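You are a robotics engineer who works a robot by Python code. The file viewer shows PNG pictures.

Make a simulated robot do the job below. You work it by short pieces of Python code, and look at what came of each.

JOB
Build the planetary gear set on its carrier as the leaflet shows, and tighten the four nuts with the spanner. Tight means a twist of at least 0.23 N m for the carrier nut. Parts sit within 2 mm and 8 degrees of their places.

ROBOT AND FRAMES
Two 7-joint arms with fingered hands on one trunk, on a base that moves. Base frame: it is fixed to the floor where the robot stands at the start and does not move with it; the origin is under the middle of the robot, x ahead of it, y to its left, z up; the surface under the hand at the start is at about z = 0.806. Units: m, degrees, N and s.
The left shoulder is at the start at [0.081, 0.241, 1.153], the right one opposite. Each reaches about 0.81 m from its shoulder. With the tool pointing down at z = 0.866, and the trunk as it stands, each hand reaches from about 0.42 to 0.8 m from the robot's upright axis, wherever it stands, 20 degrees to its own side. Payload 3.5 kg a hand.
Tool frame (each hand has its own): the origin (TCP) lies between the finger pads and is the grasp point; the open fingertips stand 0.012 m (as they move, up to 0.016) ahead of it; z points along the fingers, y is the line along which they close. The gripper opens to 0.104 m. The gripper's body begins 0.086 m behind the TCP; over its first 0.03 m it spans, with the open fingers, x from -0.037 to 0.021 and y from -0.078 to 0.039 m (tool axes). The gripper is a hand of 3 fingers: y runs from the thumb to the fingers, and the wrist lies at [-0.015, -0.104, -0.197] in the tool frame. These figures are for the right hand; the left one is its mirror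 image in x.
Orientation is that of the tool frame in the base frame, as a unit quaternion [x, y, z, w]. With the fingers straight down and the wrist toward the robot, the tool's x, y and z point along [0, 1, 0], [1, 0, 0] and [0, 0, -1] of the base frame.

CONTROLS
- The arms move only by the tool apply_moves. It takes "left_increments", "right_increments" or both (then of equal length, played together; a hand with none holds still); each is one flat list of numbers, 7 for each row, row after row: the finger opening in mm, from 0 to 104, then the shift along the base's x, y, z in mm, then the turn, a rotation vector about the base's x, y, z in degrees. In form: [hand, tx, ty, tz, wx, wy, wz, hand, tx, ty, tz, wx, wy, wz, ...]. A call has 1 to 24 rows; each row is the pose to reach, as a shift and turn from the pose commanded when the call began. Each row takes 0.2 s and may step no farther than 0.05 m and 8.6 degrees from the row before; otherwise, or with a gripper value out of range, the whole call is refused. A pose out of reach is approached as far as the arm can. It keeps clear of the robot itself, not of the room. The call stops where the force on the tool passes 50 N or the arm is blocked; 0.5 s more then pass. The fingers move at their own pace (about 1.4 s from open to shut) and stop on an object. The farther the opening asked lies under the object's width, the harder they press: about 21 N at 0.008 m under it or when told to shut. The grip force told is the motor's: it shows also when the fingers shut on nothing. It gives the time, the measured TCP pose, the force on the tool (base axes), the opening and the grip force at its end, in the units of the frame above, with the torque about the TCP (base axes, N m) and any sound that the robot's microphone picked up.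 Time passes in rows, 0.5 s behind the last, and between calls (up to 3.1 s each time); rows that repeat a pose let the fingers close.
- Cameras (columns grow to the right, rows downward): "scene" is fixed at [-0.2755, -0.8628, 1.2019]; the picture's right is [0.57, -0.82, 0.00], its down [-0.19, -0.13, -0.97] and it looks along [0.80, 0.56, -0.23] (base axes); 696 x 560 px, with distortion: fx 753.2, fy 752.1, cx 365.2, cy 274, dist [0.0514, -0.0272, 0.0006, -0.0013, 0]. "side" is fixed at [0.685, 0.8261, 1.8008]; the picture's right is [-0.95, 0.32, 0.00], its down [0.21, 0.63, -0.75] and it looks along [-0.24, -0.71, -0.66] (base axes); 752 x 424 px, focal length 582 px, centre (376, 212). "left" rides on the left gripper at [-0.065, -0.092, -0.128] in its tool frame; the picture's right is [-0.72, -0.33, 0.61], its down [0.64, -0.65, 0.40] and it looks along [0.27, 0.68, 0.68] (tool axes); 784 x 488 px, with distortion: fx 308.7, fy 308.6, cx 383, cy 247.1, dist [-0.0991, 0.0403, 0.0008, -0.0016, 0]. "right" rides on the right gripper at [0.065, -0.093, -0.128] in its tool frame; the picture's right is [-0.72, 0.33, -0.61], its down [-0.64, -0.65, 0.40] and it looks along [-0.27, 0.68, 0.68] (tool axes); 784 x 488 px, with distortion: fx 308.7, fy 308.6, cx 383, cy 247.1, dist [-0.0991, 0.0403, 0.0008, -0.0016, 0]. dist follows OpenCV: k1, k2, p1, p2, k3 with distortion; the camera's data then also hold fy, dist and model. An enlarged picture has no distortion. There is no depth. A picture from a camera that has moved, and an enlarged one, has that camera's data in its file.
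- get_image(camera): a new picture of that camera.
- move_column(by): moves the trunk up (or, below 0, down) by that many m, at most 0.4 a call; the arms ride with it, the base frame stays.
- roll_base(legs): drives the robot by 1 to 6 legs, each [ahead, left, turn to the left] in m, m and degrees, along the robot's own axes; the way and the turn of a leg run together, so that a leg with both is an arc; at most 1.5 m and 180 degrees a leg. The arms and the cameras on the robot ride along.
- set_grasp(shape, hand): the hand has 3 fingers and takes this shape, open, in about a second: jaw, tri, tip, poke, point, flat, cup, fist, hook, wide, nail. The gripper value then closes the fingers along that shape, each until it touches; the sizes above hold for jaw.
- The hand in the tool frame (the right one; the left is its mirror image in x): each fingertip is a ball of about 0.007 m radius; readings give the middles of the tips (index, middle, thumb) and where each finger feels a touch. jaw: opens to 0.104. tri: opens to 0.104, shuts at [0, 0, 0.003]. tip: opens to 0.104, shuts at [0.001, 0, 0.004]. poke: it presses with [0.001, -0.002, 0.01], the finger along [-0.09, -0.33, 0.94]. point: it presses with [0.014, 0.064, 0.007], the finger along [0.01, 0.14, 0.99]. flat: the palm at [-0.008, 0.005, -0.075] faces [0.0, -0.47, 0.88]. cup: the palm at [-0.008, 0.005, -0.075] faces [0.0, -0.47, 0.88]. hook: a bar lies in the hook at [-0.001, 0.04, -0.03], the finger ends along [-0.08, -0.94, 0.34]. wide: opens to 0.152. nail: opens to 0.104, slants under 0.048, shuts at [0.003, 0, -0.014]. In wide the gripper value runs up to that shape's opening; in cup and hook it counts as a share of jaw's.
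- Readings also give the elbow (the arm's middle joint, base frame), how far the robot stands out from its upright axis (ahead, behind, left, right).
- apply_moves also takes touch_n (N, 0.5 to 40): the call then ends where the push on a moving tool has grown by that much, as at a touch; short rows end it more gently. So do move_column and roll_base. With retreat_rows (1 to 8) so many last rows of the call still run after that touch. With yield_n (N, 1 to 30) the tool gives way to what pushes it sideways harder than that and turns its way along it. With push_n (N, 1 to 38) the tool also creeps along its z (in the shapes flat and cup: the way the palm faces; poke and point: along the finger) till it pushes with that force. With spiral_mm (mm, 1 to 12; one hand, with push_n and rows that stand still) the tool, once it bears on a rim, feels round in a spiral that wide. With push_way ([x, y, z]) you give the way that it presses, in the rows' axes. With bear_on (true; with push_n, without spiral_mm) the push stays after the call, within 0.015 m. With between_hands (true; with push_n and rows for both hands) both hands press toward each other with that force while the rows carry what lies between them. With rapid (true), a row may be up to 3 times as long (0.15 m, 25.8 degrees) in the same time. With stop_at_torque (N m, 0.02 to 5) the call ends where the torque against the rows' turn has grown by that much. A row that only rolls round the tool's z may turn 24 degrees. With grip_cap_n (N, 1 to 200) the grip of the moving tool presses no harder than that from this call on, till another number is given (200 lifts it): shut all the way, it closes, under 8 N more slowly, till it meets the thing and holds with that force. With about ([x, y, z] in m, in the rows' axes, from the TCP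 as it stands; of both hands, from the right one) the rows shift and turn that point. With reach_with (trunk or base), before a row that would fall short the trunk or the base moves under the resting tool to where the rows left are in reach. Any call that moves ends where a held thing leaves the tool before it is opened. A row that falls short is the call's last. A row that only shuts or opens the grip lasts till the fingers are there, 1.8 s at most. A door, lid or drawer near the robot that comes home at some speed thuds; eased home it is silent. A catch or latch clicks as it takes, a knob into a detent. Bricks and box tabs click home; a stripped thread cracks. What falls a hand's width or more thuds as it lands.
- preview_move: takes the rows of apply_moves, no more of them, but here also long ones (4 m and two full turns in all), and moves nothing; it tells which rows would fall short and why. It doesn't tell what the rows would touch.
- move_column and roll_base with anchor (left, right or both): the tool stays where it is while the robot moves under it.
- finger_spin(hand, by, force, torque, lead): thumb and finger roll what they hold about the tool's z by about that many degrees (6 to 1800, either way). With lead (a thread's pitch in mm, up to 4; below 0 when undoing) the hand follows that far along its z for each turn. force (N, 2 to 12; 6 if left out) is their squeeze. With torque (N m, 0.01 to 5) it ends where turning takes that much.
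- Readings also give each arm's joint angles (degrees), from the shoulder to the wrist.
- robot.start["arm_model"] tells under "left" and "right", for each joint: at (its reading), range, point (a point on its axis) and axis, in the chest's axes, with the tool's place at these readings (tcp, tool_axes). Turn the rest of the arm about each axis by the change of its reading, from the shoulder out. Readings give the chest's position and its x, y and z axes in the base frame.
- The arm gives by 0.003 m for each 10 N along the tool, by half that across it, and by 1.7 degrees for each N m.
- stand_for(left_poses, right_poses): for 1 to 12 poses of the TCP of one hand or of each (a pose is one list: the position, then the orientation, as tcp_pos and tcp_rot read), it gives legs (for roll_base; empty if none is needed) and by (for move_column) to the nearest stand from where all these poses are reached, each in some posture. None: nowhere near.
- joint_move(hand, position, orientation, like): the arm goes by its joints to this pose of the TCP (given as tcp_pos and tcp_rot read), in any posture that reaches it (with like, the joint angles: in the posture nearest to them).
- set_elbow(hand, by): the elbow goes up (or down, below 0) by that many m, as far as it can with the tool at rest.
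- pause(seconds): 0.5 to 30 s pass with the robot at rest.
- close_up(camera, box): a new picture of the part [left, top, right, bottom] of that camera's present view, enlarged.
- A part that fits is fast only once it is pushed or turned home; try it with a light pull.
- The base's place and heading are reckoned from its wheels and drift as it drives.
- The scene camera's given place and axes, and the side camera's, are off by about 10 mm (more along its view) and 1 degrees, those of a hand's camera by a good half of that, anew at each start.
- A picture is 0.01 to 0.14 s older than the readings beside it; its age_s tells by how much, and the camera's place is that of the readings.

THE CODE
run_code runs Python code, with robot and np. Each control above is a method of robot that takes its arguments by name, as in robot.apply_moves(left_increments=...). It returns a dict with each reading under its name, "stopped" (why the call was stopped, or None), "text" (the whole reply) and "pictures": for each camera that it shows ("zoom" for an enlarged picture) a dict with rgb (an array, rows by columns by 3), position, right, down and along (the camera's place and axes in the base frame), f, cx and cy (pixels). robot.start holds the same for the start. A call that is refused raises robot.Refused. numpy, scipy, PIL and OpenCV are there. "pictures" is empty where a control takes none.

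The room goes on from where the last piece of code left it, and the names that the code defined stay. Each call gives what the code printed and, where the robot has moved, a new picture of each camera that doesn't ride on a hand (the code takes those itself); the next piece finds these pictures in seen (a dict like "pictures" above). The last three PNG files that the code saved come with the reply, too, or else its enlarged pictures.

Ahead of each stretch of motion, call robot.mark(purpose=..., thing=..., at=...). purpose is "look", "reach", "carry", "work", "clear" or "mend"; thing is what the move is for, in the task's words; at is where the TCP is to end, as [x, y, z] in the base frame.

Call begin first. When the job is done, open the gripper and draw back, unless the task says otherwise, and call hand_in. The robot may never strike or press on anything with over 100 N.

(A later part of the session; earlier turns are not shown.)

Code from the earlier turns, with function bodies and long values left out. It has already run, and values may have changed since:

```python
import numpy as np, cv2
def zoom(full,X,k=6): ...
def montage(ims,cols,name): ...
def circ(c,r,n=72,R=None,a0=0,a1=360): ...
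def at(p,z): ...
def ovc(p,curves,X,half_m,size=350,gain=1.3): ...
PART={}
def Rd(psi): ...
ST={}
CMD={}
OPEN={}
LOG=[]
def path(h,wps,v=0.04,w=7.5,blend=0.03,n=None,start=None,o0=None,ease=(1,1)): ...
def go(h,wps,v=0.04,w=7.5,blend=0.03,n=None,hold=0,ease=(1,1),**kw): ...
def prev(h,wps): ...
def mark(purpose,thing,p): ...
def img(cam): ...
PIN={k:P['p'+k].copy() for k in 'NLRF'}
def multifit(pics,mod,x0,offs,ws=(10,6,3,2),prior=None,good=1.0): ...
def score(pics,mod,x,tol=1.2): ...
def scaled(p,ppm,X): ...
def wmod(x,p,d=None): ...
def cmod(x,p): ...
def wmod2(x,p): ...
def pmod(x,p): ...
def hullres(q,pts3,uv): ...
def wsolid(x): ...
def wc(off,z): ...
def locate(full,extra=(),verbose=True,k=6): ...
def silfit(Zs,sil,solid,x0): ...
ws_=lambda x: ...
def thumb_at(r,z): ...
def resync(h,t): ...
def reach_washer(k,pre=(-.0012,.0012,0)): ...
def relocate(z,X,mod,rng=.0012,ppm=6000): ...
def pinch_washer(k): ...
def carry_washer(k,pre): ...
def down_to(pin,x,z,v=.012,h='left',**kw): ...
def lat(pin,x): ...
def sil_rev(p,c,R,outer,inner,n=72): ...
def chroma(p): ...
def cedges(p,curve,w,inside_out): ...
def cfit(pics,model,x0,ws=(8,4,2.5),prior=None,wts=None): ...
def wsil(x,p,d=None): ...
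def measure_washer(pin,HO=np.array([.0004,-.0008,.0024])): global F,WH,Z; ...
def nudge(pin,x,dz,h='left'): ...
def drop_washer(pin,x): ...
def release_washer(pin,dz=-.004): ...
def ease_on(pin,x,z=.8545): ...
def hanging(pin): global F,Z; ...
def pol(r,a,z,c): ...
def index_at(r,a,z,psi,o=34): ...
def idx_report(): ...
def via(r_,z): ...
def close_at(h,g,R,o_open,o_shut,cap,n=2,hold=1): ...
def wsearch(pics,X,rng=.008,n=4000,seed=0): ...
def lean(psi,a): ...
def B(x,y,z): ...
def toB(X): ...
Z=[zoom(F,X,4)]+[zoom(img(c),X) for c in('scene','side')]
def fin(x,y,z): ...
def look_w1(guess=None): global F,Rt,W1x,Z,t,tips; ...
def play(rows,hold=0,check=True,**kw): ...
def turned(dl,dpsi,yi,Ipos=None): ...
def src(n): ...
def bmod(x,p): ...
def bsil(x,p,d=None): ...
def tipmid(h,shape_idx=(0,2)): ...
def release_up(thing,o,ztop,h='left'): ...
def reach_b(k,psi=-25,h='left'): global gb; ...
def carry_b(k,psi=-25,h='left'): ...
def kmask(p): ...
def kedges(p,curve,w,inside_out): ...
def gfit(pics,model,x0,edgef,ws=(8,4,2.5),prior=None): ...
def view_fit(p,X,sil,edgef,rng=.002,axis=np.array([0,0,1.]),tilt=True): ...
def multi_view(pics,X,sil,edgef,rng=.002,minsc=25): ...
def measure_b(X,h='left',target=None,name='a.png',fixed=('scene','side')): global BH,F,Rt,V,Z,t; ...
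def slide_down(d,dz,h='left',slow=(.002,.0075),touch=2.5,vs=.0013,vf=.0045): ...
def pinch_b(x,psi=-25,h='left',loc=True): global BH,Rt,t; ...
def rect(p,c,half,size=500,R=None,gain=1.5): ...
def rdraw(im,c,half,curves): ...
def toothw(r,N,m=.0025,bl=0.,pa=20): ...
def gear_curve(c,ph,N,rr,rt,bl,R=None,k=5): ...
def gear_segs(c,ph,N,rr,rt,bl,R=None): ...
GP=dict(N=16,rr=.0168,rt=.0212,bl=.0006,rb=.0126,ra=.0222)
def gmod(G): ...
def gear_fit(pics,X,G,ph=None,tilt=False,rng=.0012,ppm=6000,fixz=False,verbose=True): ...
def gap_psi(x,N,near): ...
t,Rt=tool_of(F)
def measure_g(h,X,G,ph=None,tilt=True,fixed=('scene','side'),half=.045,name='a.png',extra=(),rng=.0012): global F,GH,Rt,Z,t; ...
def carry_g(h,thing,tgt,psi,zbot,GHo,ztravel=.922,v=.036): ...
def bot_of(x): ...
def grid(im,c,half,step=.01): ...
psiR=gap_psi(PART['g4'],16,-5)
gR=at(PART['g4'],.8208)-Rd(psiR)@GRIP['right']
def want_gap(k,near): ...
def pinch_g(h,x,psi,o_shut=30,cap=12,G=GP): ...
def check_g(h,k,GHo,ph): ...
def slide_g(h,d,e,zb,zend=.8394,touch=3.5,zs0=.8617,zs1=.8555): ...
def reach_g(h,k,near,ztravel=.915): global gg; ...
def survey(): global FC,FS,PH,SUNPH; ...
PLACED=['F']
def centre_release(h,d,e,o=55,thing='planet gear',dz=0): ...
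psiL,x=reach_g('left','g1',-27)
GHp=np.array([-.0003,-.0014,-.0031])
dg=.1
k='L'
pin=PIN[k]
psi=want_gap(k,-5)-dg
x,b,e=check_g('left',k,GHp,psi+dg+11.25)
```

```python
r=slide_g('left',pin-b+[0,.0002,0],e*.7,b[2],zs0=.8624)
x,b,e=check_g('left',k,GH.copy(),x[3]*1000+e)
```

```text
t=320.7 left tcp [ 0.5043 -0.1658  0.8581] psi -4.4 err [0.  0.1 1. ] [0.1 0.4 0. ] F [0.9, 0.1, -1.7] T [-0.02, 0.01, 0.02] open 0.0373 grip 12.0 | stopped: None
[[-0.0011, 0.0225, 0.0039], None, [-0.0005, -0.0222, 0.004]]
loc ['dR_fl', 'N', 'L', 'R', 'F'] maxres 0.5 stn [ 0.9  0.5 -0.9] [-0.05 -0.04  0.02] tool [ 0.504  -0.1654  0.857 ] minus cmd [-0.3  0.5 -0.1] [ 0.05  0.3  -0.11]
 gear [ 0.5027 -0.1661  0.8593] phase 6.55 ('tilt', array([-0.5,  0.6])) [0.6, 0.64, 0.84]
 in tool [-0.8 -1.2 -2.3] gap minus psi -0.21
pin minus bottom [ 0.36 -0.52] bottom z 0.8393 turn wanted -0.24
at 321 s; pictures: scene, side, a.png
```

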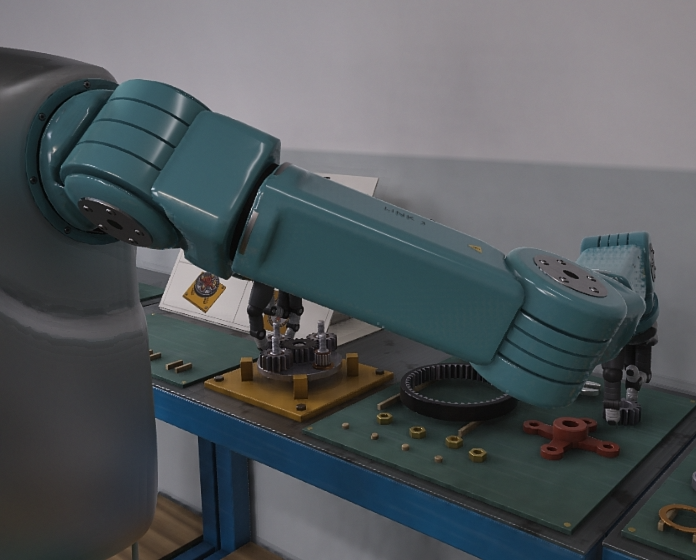

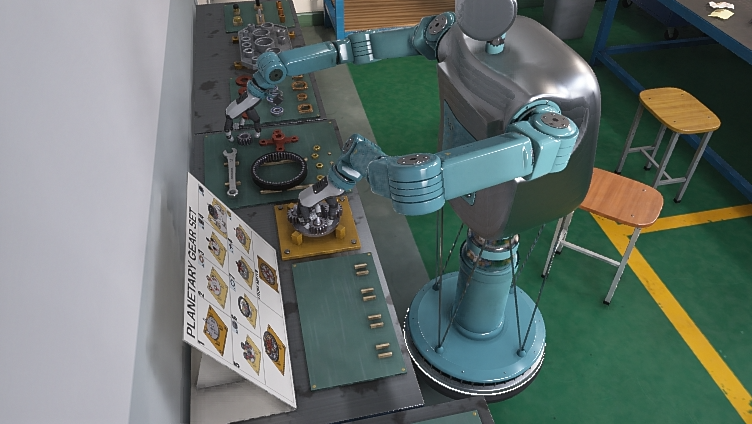

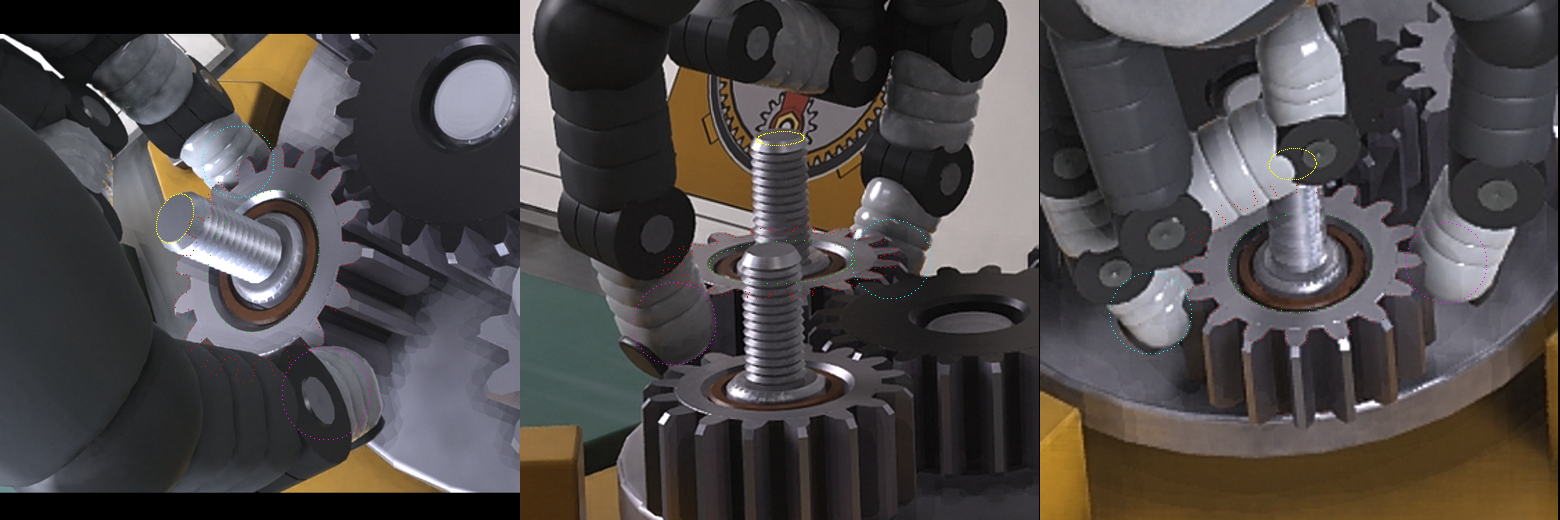

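```python
W=np.array([.45,-.03,.93]); mark('clear','planet gear',W); PLACED.append('L')
r=play({'left':np.array([[55,0,0,0,0,0,0.]])})
p0=CMD['left'][0]
r=go('left',[(at(p0,.915),None,None),(W,-70,28)],v=.04,blend=.03)
survey()
x=measure_g('right',PART['g4'],GP,PART['g4'][3]*1000,tilt=False)
xr,_=gear_fit(Z[:1],PART['g4'][:3],GP,PART['g4'][3]*1000,fixz=True); resync('right',t+PART['g4'][:3]-xr[:3]); print(CMD['right'][0])
mark('reach','planet gear',gR)
x=pinch_g('right',PART['g4'],psiR)
```

```text
t=322.2 left tcp [ 0.5043 -0.1658  0.8581] psi -4.5 err [ 0.3 -0.4  1.1] [ 0.1  0.2 -0.1] F [0.4, 0.9, 0.6] T [0.01, 0.0, 0.0] open 0.055 grip 0.0 | stopped: None
t=325.4 left tcp [ 0.4511 -0.0316  0.9303] psi -69.9 err [ 1.1 -1.6  0.3] [-0.2  0.2  0.1] F [-1.1, 0.3, -0.5] T [-0.01, -0.03, 0.02] open 0.0293 grip 0.1 | stopped: None
 gear [ 0.4987 -0.2116  0.8593] phase 12.73  [0.91, 0.7]
sun off [-0.1  -0.01  0.08]
 gear [ 0.5439 -0.2161  0.8592] phase 6.97  [0.89, 0.91]
F off [ 0.28 -0.62 -0.05] gap minus ideal 0.37
 gear [ 0.4536 -0.2082  0.8591] phase 6.31  [0.93, 0.65]
N off [-0.41 -0.67 -0.06] gap minus ideal -0.10
 gear [ 0.5025 -0.1663  0.8592] phase 6.89  [0.89, 0.94]
L off [-0.29  0.51 -0.04] gap minus ideal 0.55
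loc [] maxres 0.0 stn [0. 0. 0.] [0. 0. 0.] tool [ 0.6164 -0.6274  0.8255] minus cmd [ 0.2  0.2 -0.3] [-0.1  -0.08 -0.08]
 gear [ 0.6157 -0.6271  0.826 ] phase 9.68  [0.77, 0.31, 0.52]
 in tool [ 0.3 -0.6 -0.5] gap minus psi 0.08
 gear [ 0.6157 -0.6271  0.8262] phase 9.68  [0.79]
[ 0.6156 -0.6265  0.8255]
corr [ 0.1  0.  -1.2]
t=327.1 right tcp [ 0.6162 -0.6274  0.824 ] psi -1.8 err [ 0.5 -0.9 -0.3] [-0.2  0.  -0.2] F [-0.3, 0.3, -0.2] T [0.0, 0.01, -0.02] open 0.0388 grip 5.3 | stopped: None
[[-0.0004, 0.024, 0.004], [-0.0092, -0.003, -0.0543], [0.0003, -0.0296, 0.0017]] [[-0.0001, 0.0195, 0.0049], None, [0.0, -0.0237, 0.0032]]
loc [] maxres 0.0 stn [0. 0. 0.] [0. 0. 0.] tool [ 0.6163 -0.6267  0.8227] minus cmd [ 0.6 -0.2 -1.6] [-0.07 -0.11 -0.03]
 gear [ 0.6141 -0.6265  0.8261] phase 9.69 ('tilt', array([-0.2,  0.4])) [0.56, 0.44, 0.85]
 in tool [ 0.2 -2.1 -3.4] gap minus psi 0.04
at 327 s; pictures: scene, side, b.png, a.png
```

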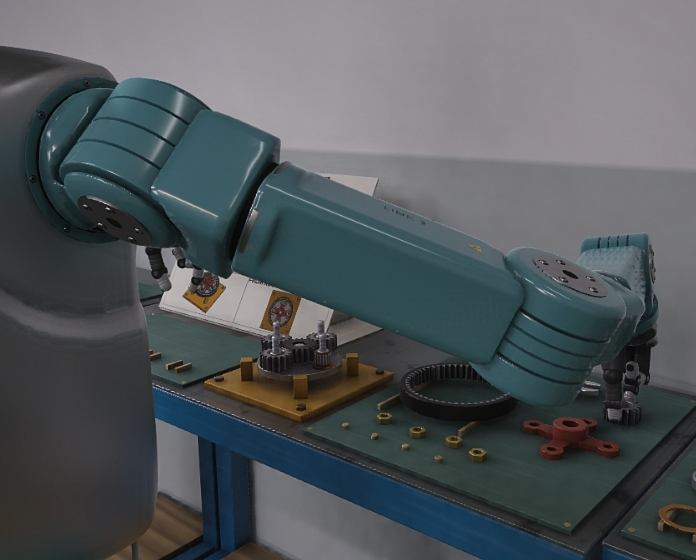

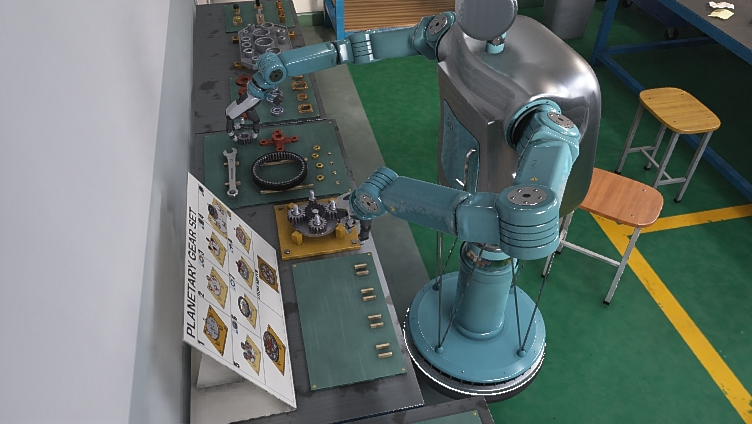

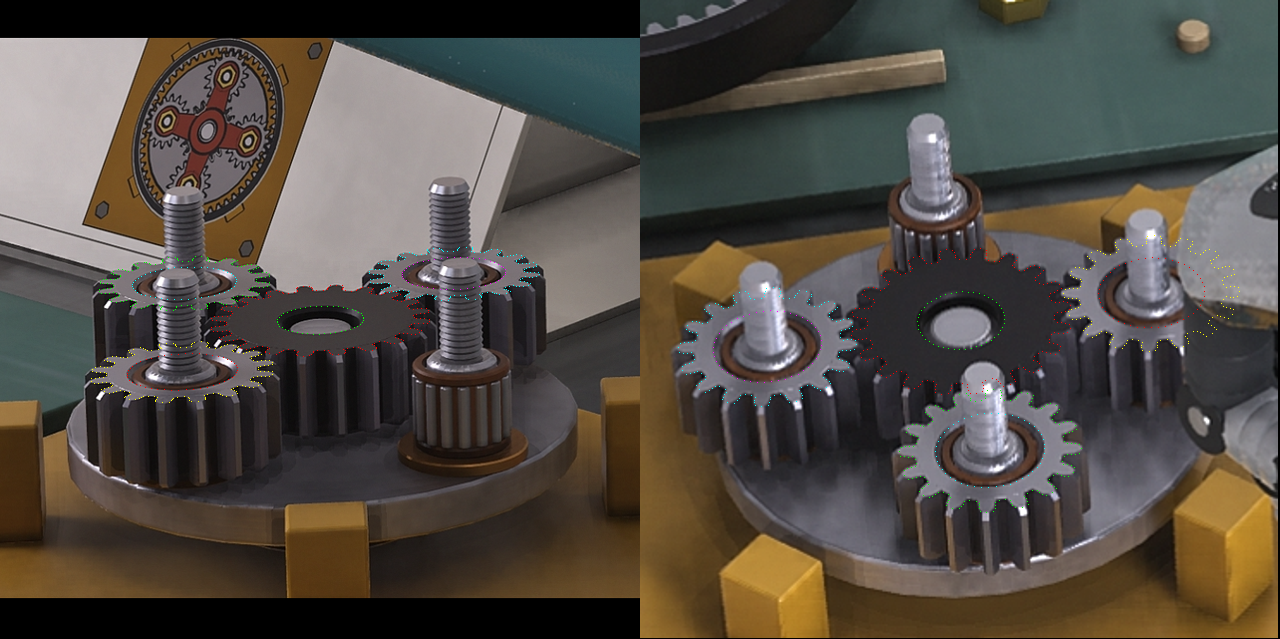

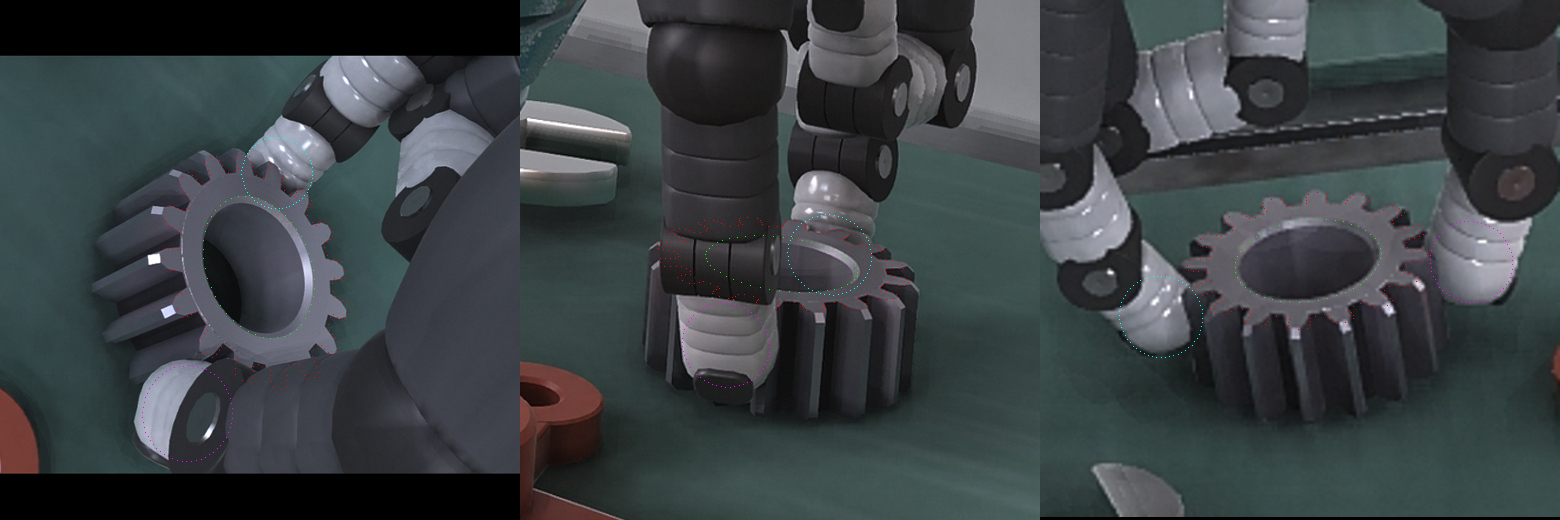

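```python
GHp=np.array([.0004,-.0018,-.0030]); resync('right',t+[0,0,.0005]); dg=.1; k='R'; pin=PIN[k]; psi=want_gap(k,-5)-dg; print(psi)
r=carry_g('right','planet gear',pin,psi,.8640,GHp)
print(ST['right_elbow'],ST['right_joint angles'])
x,b,e=check_g('right',k,GHp,psi+dg+11.25)
```

```text
-4.8616349255118845
t=328.5 right tcp [ 0.6116 -0.6129  0.878 ] psi -1.8 err [ 115. -356.   -3.] [-0.2  0.   3.1] F [-0.3, -0.4, 0.1] T [0.01, -0.03, 0.0] open 0.0266 grip 11.0 | stopped: stopped in row 5 (right hand): the held thing left the tool; the commanded pose is now the measured one
    ['stopped in row 5 (right hand): the held thing left the tool; the commanded pose is now the measured one']
[[0.0012, 0.0139, 0.0013], [-0.0093, -0.0037, -0.0499], [0.0011, -0.0165, 0.0026]] None
[0.2319, -0.6749, 1.0509] [58.8, 57.6, -42.8, 83.3, 56.3, -62.3, 19.4]
loc ['dR_fr'] maxres 0.0 stn [0.1 0.  0.1] [-0. -0.  0.] tool [ 0.6115 -0.6128  0.8792] minus cmd [-0.1  0.1  1.2] [ 0.12 -0.06  0.21]
 gear [ 0.6119 -0.6115  0.8811] phase 14.49 ('tilt', array([-0.1, -0.7])) [0.12, 0.31, 0.39]
 in tool [ 1.3  0.4 -1.9] gap minus psi 4.81
pin minus bottom [-117.22  355.2 ] bottom z 0.8611 turn wanted -8.00
at 328 s; pictures: scene, side, a.png
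```

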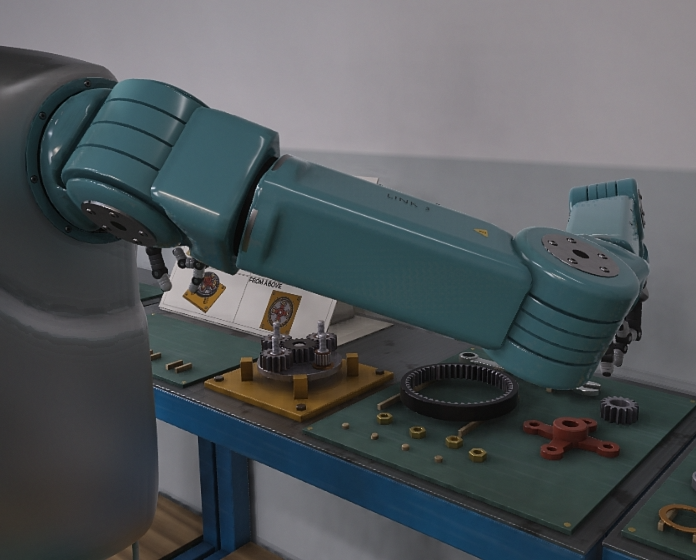

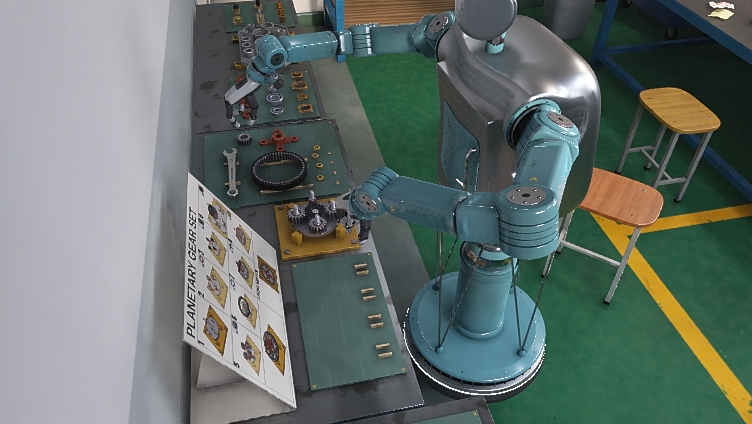

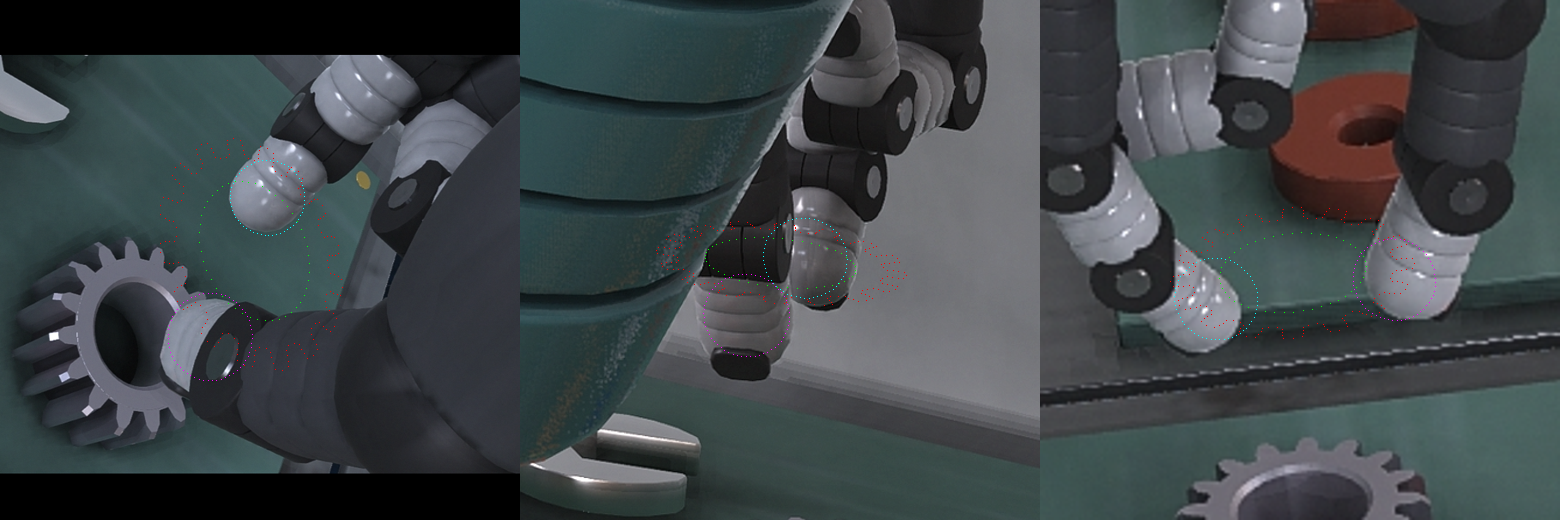

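```python
FS=img('side'); FC=img('scene'); X=np.array([.6135,-.6255,.8262]); Zs=[zoom(f,X) for f in(FC,FS)]
x,ss=gear_fit(Zs,X,GP,None,rng=.003,fixz=True); print('moved',((x[:3]-PART['g4'][:3])*1000).round(1),(x[3]-PART['g4'][3])*1000)
montage([ovc(z,gmod(GP)(x,z),X,.045,size=520) for z in Zs],2,'a.png'); xg4=x.copy()
for l in LOG[-3:]: print({k:l[k] for k in('clock','right_opening','right_finger_force','right_fingertips','right_touch') if k in l})
```

```text
gear [ 0.6163 -0.6229  0.8262] phase 11.37  [0.92, 0.89]
moved [1.3 3.3 0. ] 1.6859958495821539
{'clock': 325.4, 'right_opening': 0.0595, 'right_finger_force': 0.0, 'right_fingertips': [[0.0001, 0.0356, 0.0042], [-0.0088, -0.0046, -0.0471], [0.0, -0.0367, 0.0034]]}
{'clock': 327.1, 'right_opening': 0.0388, 'right_finger_force': 5.3, 'right_fingertips': [[-0.0004, 0.024, 0.004], [-0.0092, -0.003, -0.0543], [0.0003, -0.0296, 0.0017]], 'right_touch': [[-0.0001, 0.0195, 0.0049], None, [0.0, -0.0237, 0.0032]]}
{'clock': 328.5, 'right_opening': 0.0266, 'right_finger_force': 11.0, 'right_fingertips': [[0.0012, 0.0139, 0.0013], [-0.0093, -0.0037, -0.0499], [0.0011, -0.0165, 0.0026]]}
at 328 s; pictures: a.png
```

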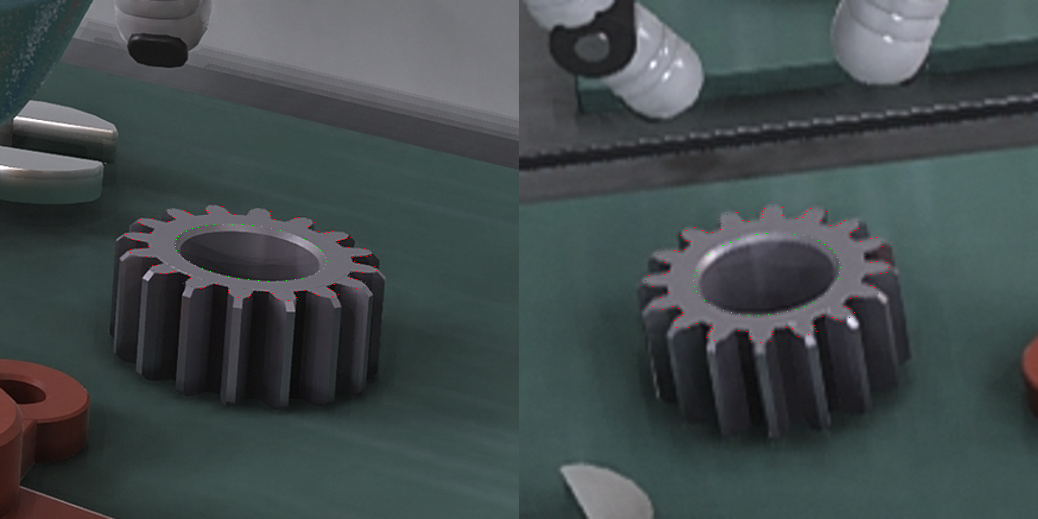

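```python
PART['g4']=xg4[:4].copy(); psiR=gap_psi(PART['g4'],16,-3); gR=at(PART['g4'],.8205)-Rd(psiR)@np.array([.0004,-.0014,.0035]); print(psiR)
mark('mend','planet gear',gR)
rows=path('right',[(at(gR,.862),psiR,58),(gR,psiR,58)],n=7,blend=.012); rows[:,0]=np.minimum(58,44+14*np.arange(7))
r=play({'right':rows})
x=measure_g('right',PART['g4'],GP,PART['g4'][3]*1000,tilt=False)
xr,_=gear_fit(Z[:1],PART['g4'][:3],GP,PART['g4'][3]*1000,fixz=True); resync('right',t+PART['g4'][:3]-xr[:3]); print('to go',((gR-CMD['right'][0])*1000).round(1))
```

```text
0.11778296746135197
t=330.2 right tcp [ 0.6167 -0.6233  0.8241] psi 0.1 err [-1.  -0.   0.1] [ 0.  0. -0.] F [0.2, 0.3, 0.0] T [-0.02, 0.02, -0.02] open 0.0555 grip 0.2 | stopped: None
loc [] maxres 0.0 stn [0. 0. 0.] [0. 0. 0.] tool [ 0.6173 -0.6228  0.8245] minus cmd [-0.4  0.5  0.5] [-0.01  0.07 -0.02]
 gear [ 0.6166 -0.6234  0.8262] phase 11.39  [0.7, 0.45, 0.88]
 in tool [-0.7 -0.7 -1.7] gap minus psi 0.03
 gear [ 0.6167 -0.6236  0.8262] phase 11.46  [0.76]
to go [ 0.8 -1.3 -0.5]
at 330 s; pictures: scene, side, a.png
```

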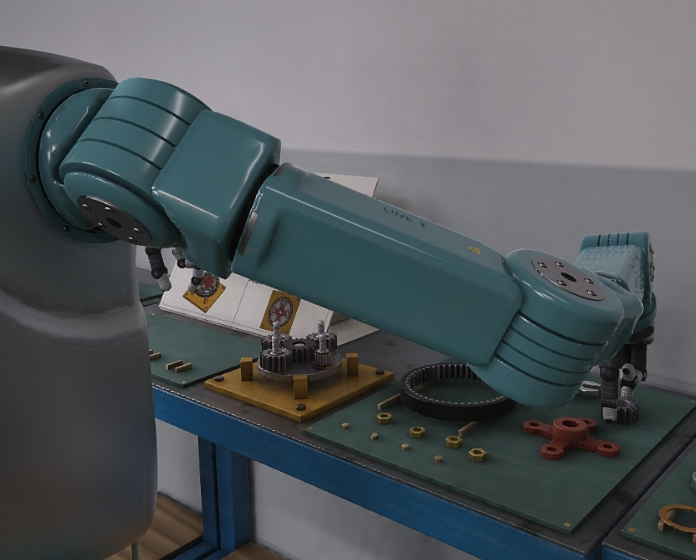

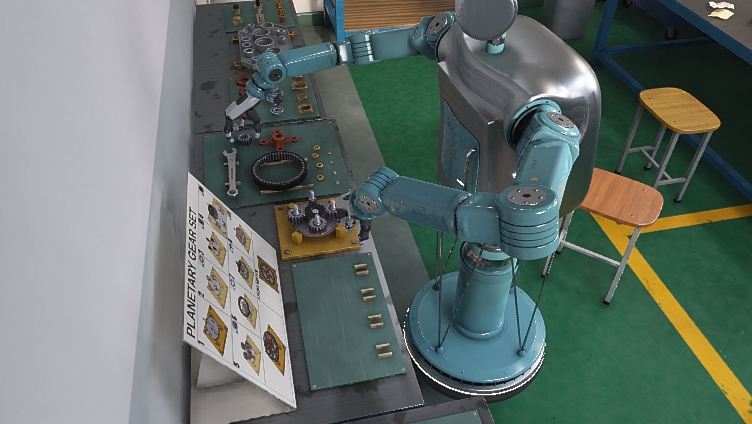

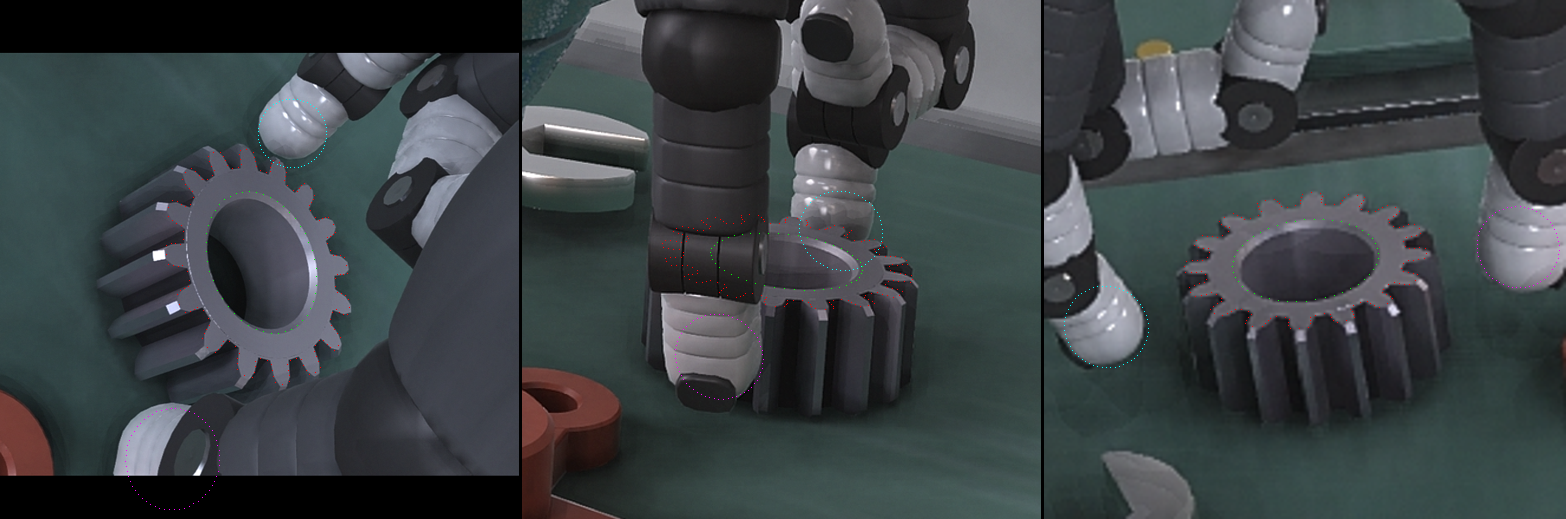

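```python
rows=path('right',[(gR,psiR,58)],n=1); rows=np.vstack([rows,rows[-1:]]); rows[-1,0]=28
r=play({'right':rows},hold=3,grip_cap_n=14); print(ST['right_fingertips'],r.get('right_touch'))
x=measure_g('right',PART['g4'],GP,PART['g4'][3]*1000)
```

```text
t=332.0 right tcp [ 0.6189 -0.6237  0.8229] psi 0.1 err [ 1.2 -0.4 -1.1] [-0.1 -0.1 -0. ] F [-0.2, 1.1, 1.1] T [0.01, -0.01, -0.01] open 0.0374 grip 6.4 | stopped: None
[[-0.0006, 0.0253, 0.0044], [-0.0088, -0.0029, -0.0569], [0.0004, -0.0272, 0.0027]] [[-0.0001, 0.0222, 0.0036], None, [-0.0005, -0.0224, 0.0033]]
loc [] maxres 0.0 stn [0. 0. 0.] [0. 0. 0.] tool [ 0.6191 -0.6251  0.8232] minus cmd [ 1.4 -1.8 -0.8] [-0.16 -0.04  0.05]
 gear [ 0.619 -0.625  0.826] phase 11.10 ('tilt', array([-0. ,  0.5])) [0.66, 0.29, 0.48]
 in tool [ 0.1 -0.1 -2.8] gap minus psi -0.31
at 332 s; pictures: scene, side, a.png
```

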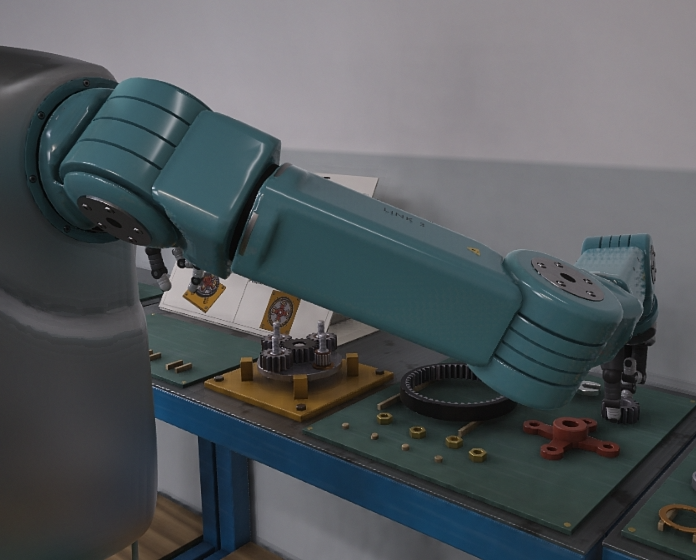

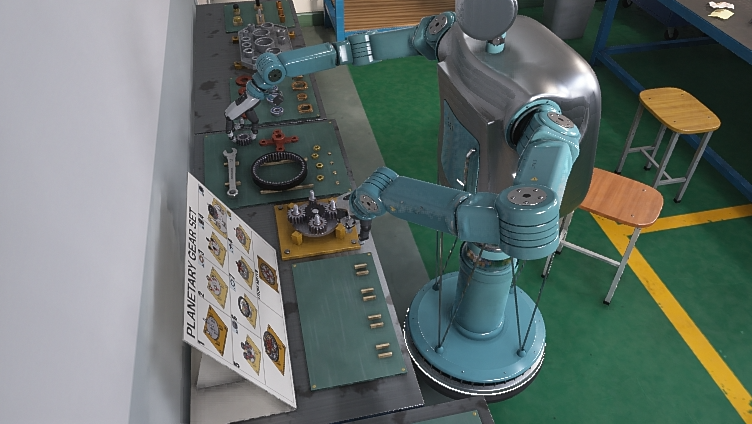

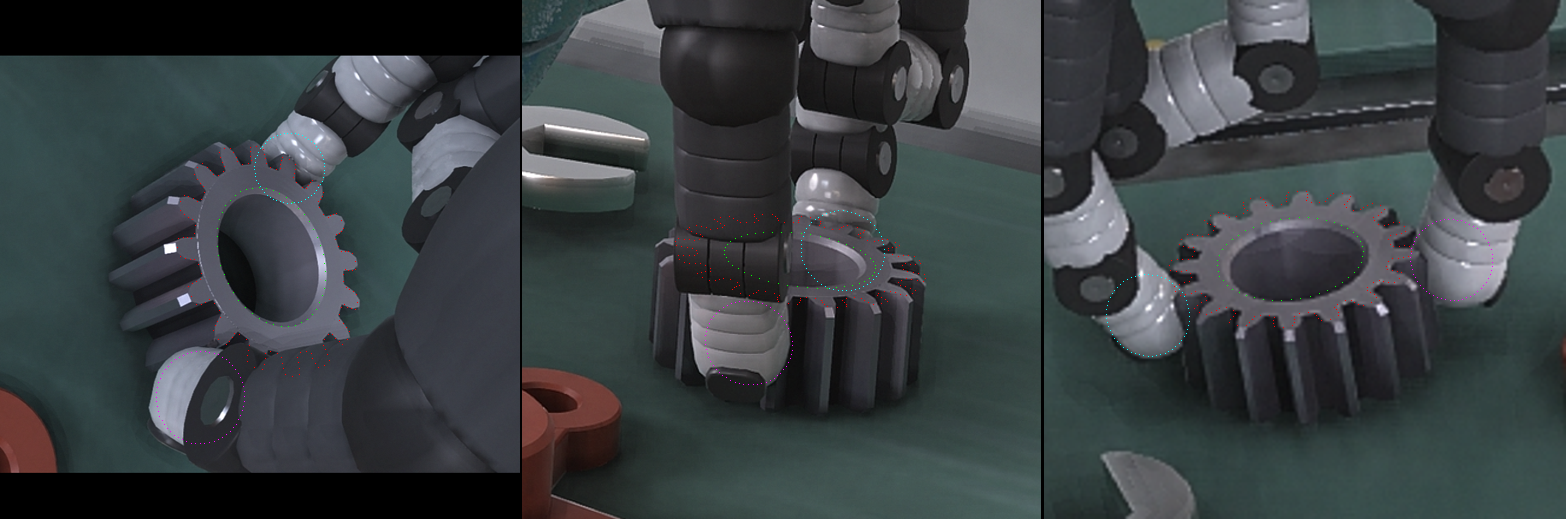

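```python
mark('carry','planet gear',at(PIN['R'],.856))
r=go('right',[(CMD['right'][0]+[0,0,.007],None,None)],n=3); print(ST['right_fingertips'],r.get('right_touch'))
x=measure_g('right',np.array([0,-.0005,-.0028]),GP,PART['g4'][3]*1000)
```

```text
t=333.1 right tcp [ 0.6181 -0.6237  0.8297] psi 0.1 err [-1.   1.4 -0.5] [-0.1 -0.1 -0. ] F [-0.2, 0.0, -1.4] T [-0.04, 0.03, -0.01] open 0.0377 grip 11.6 | stopped: None
[[-0.0009, 0.0251, 0.0046], [-0.0095, -0.0016, -0.0578], [0.0004, -0.0272, 0.0027]] [[0.0003, 0.0221, 0.0043], None, [-0.0006, -0.0223, 0.003]]
loc [] maxres 0.0 stn [0. 0. 0.] [0. 0. 0.] tool [ 0.6198 -0.6244  0.8303] minus cmd [0.7 0.7 0.2] [-0.05 -0.1   0.04]
 gear [ 0.6193 -0.6237  0.8336] phase 11.36 ('tilt', array([-0.3, -0.1])) [0.6, 0.24, 0.57]
 in tool [ 0.6 -0.5 -3.2] gap minus psi -0.05
at 333 s; pictures: scene, side, a.png
```

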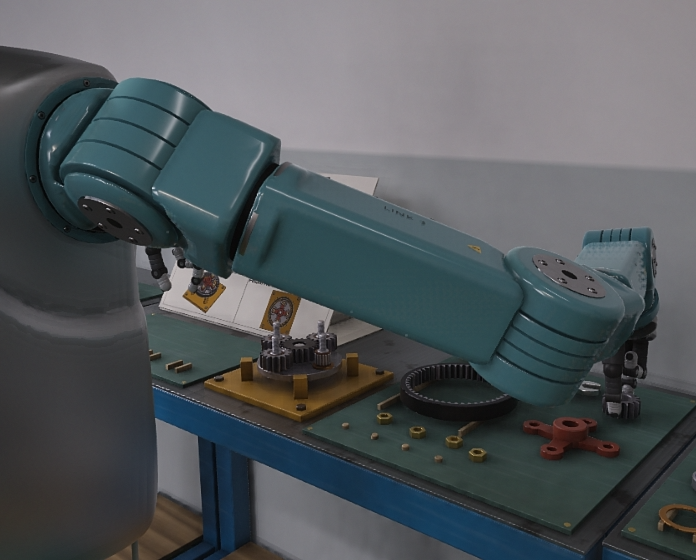

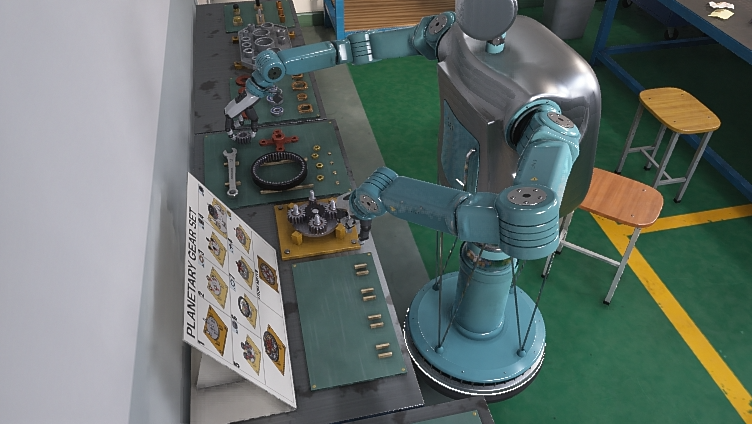

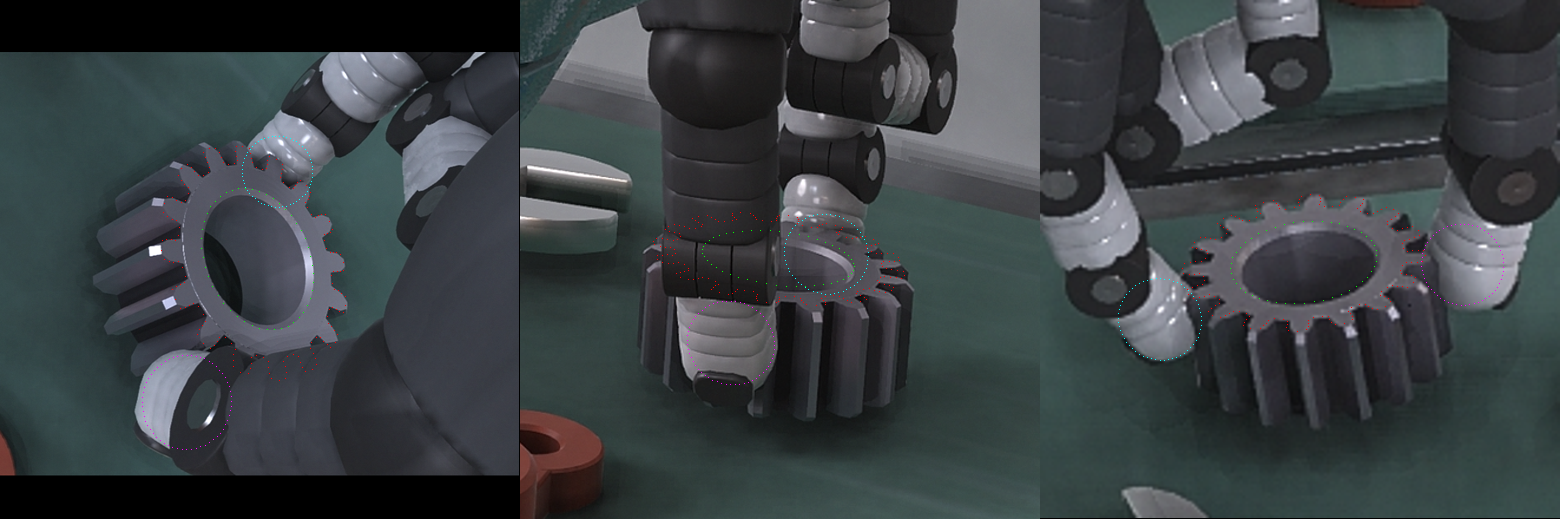

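```python
x2,_=gear_fit(Z[1:],x[:3],GP,x[3]*1000); resync('right',t+x2[:3]-x[:3])
GHp=np.array([.0005,-.0007,-.0030]); dg=0; k='R'; pin=PIN[k]; psi=want_gap(k,-5)-dg; print(psi)
r=carry_g('right','planet gear',pin,psi,.8640,GHp,v=.034)
print(ST['right_elbow'],ST['right_joint angles'])
if not r['stopped']: x,b,e=check_g('right',k,GHp,psi+dg+11.25)
```

```text
gear [ 0.6186 -0.6241  0.8328] phase 10.89  [0.53, 0.86]
-4.761634925511885
t=337.6 right tcp [ 0.4948 -0.2566  0.8822] psi -4.6 err [-0.7  0.3  1.2] [-0.2 -0.2  0.1] F [-0.2, -0.7, -0.9] T [0.0, -0.02, -0.01] open 0.0357 grip 13.8 | stopped: None
[[-0.0001, 0.0237, 0.0042], [-0.0088, -0.0028, -0.0592], [0.0006, -0.0258, 0.0034]] [[0.0, 0.0218, 0.0037], None, [-0.0005, -0.0219, 0.0031]]
[0.3217, -0.5175, 0.9844] [62.8, 22.1, -64.3, 116.3, 23.1, -104.9, 72.7]
loc ['dL_fr', 'N', 'L', 'R', 'F'] maxres 0.8 stn [-1.5  0.3 -1.4] [ 0.06 -0.24 -0.03] tool [ 0.494  -0.2568  0.8801] minus cmd [-1.5  0.2 -0.9] [-0.14 -0.33  0.18]
 gear [ 0.4934 -0.2558  0.8842] phase 6.35 ('tilt', array([-0.5,  0.5])) [0.4, 0.71, 0.85]
 in tool [ 0.9 -0.7 -4.1] gap minus psi -0.32
pin minus bottom [ 1.65 -0.37] bottom z 0.8642 turn wanted 0.14
at 338 s; pictures: scene, side, a.png
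```

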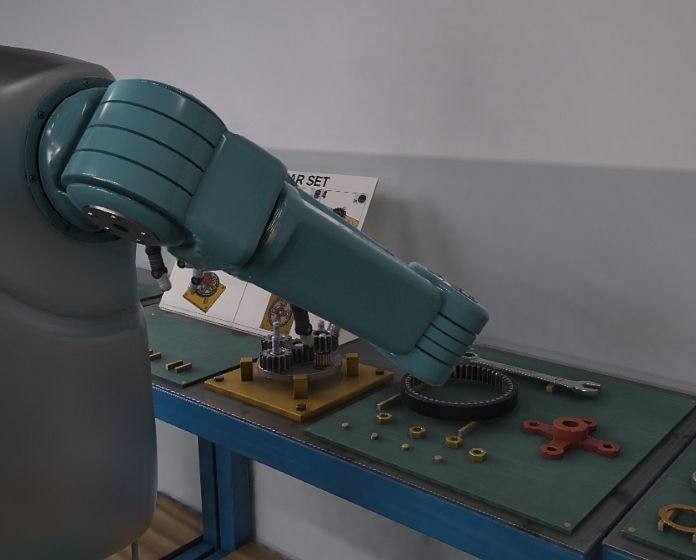

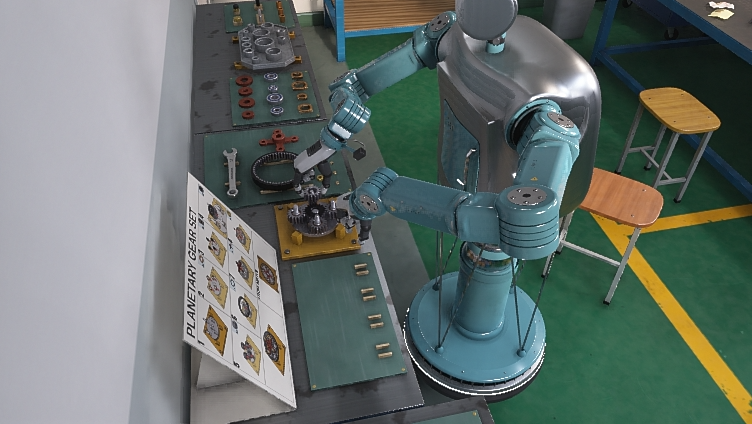

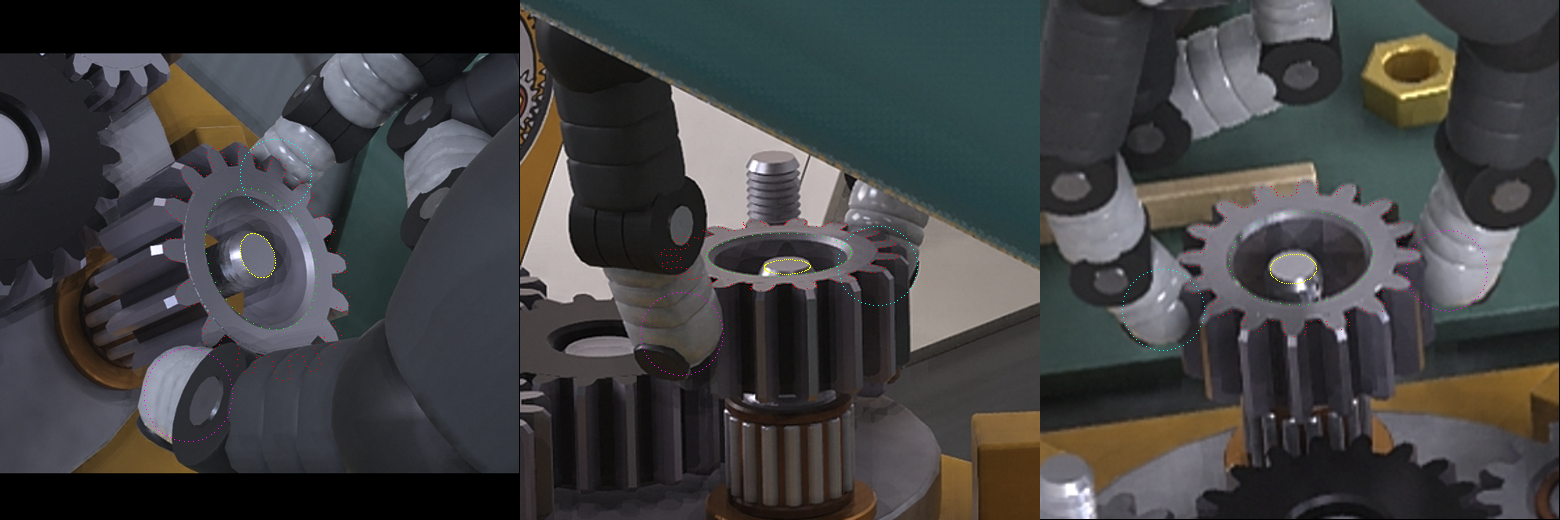

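```python
r=slide_g('right',pin-b,e,b[2],zs0=.8628,zend=.8396)
x,b,e=check_g('right',k,GH.copy(),x[3]*1000+e)
```

```text
t=340.1 right tcp [ 0.4953 -0.2563  0.8572] psi -4.6 err [-0.4  0.8  1.7] [-0.2 -0.2  0. ] F [-1.5, 0.8, -0.2] T [0.01, 0.01, 0.01] open 0.0357 grip 14.5 | stopped: None
[[0.0002, 0.0218, 0.0044], None, [0.0002, -0.022, 0.0034]]
loc ['dL_fr', 'N', 'L', 'R', 'F'] maxres 1.3 stn [-1.1 -0.4 -0.7] [ 0.1  -0.21  0.03] tool [ 0.496  -0.2573  0.8562] minus cmd [ 0.4 -0.2  0.7] [-0.11 -0.34  0.06]
 gear [ 0.4953 -0.2566  0.8606] phase 7.09 ('tilt', array([-0.6,  0.4])) [0.28, 0.72, 0.86]
 in tool [ 0.7 -0.7 -4.5] gap minus psi 0.39
pin minus bottom [-0.29  0.4 ] bottom z 0.8406 turn wanted -0.60
at 340 s; pictures: scene, side, a.png
```

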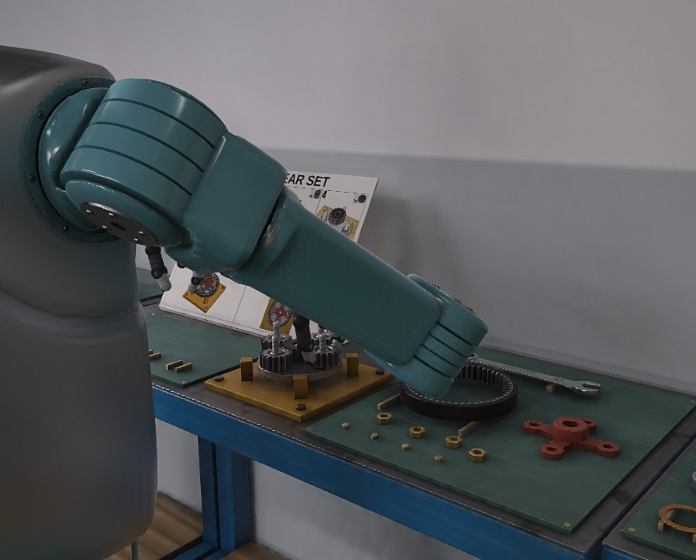

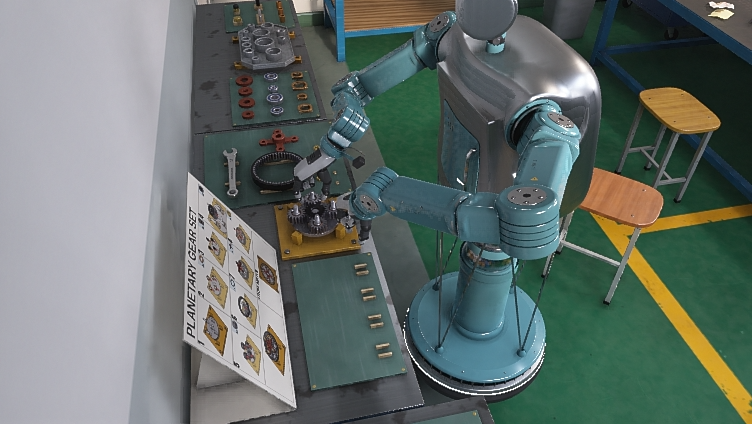

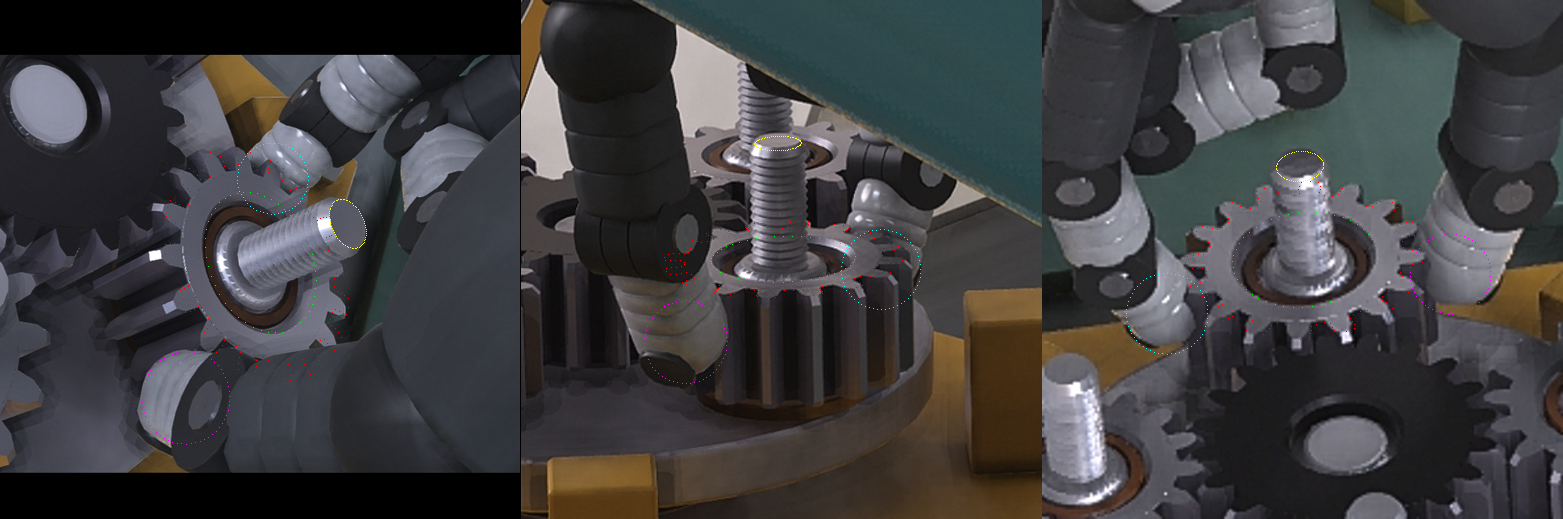

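```python
FS=img('side'); FC=img('scene'); FL=img('left'); tl,Rl=locate(FL)
X=np.array([.5452,-.4357,.8342]); zs=zoom(FS,X,6); zc=zoom(FC,X,4); zl=zoom(FL,X,4)
montage([rdraw(rect(z,X,.085,750,gain=2),X,.085,[circ(X,.0755,200),circ(X,.065,200)]) for z in(zs,zc,zl)],2,'a.png')
```

```text
loc ['dL_nr', 'dL_fr', 'N', 'L', 'R', 'F'] maxres 0.8 stn [-0.1 -1.8 -0.3] [ 0.06 -0.03  0.05] tool [ 0.4494 -0.0314  0.9303] minus cmd [-0.6 -1.4  0.3] [-0.02  0.24  0.07]
at 340 s; pictures: a.png
```

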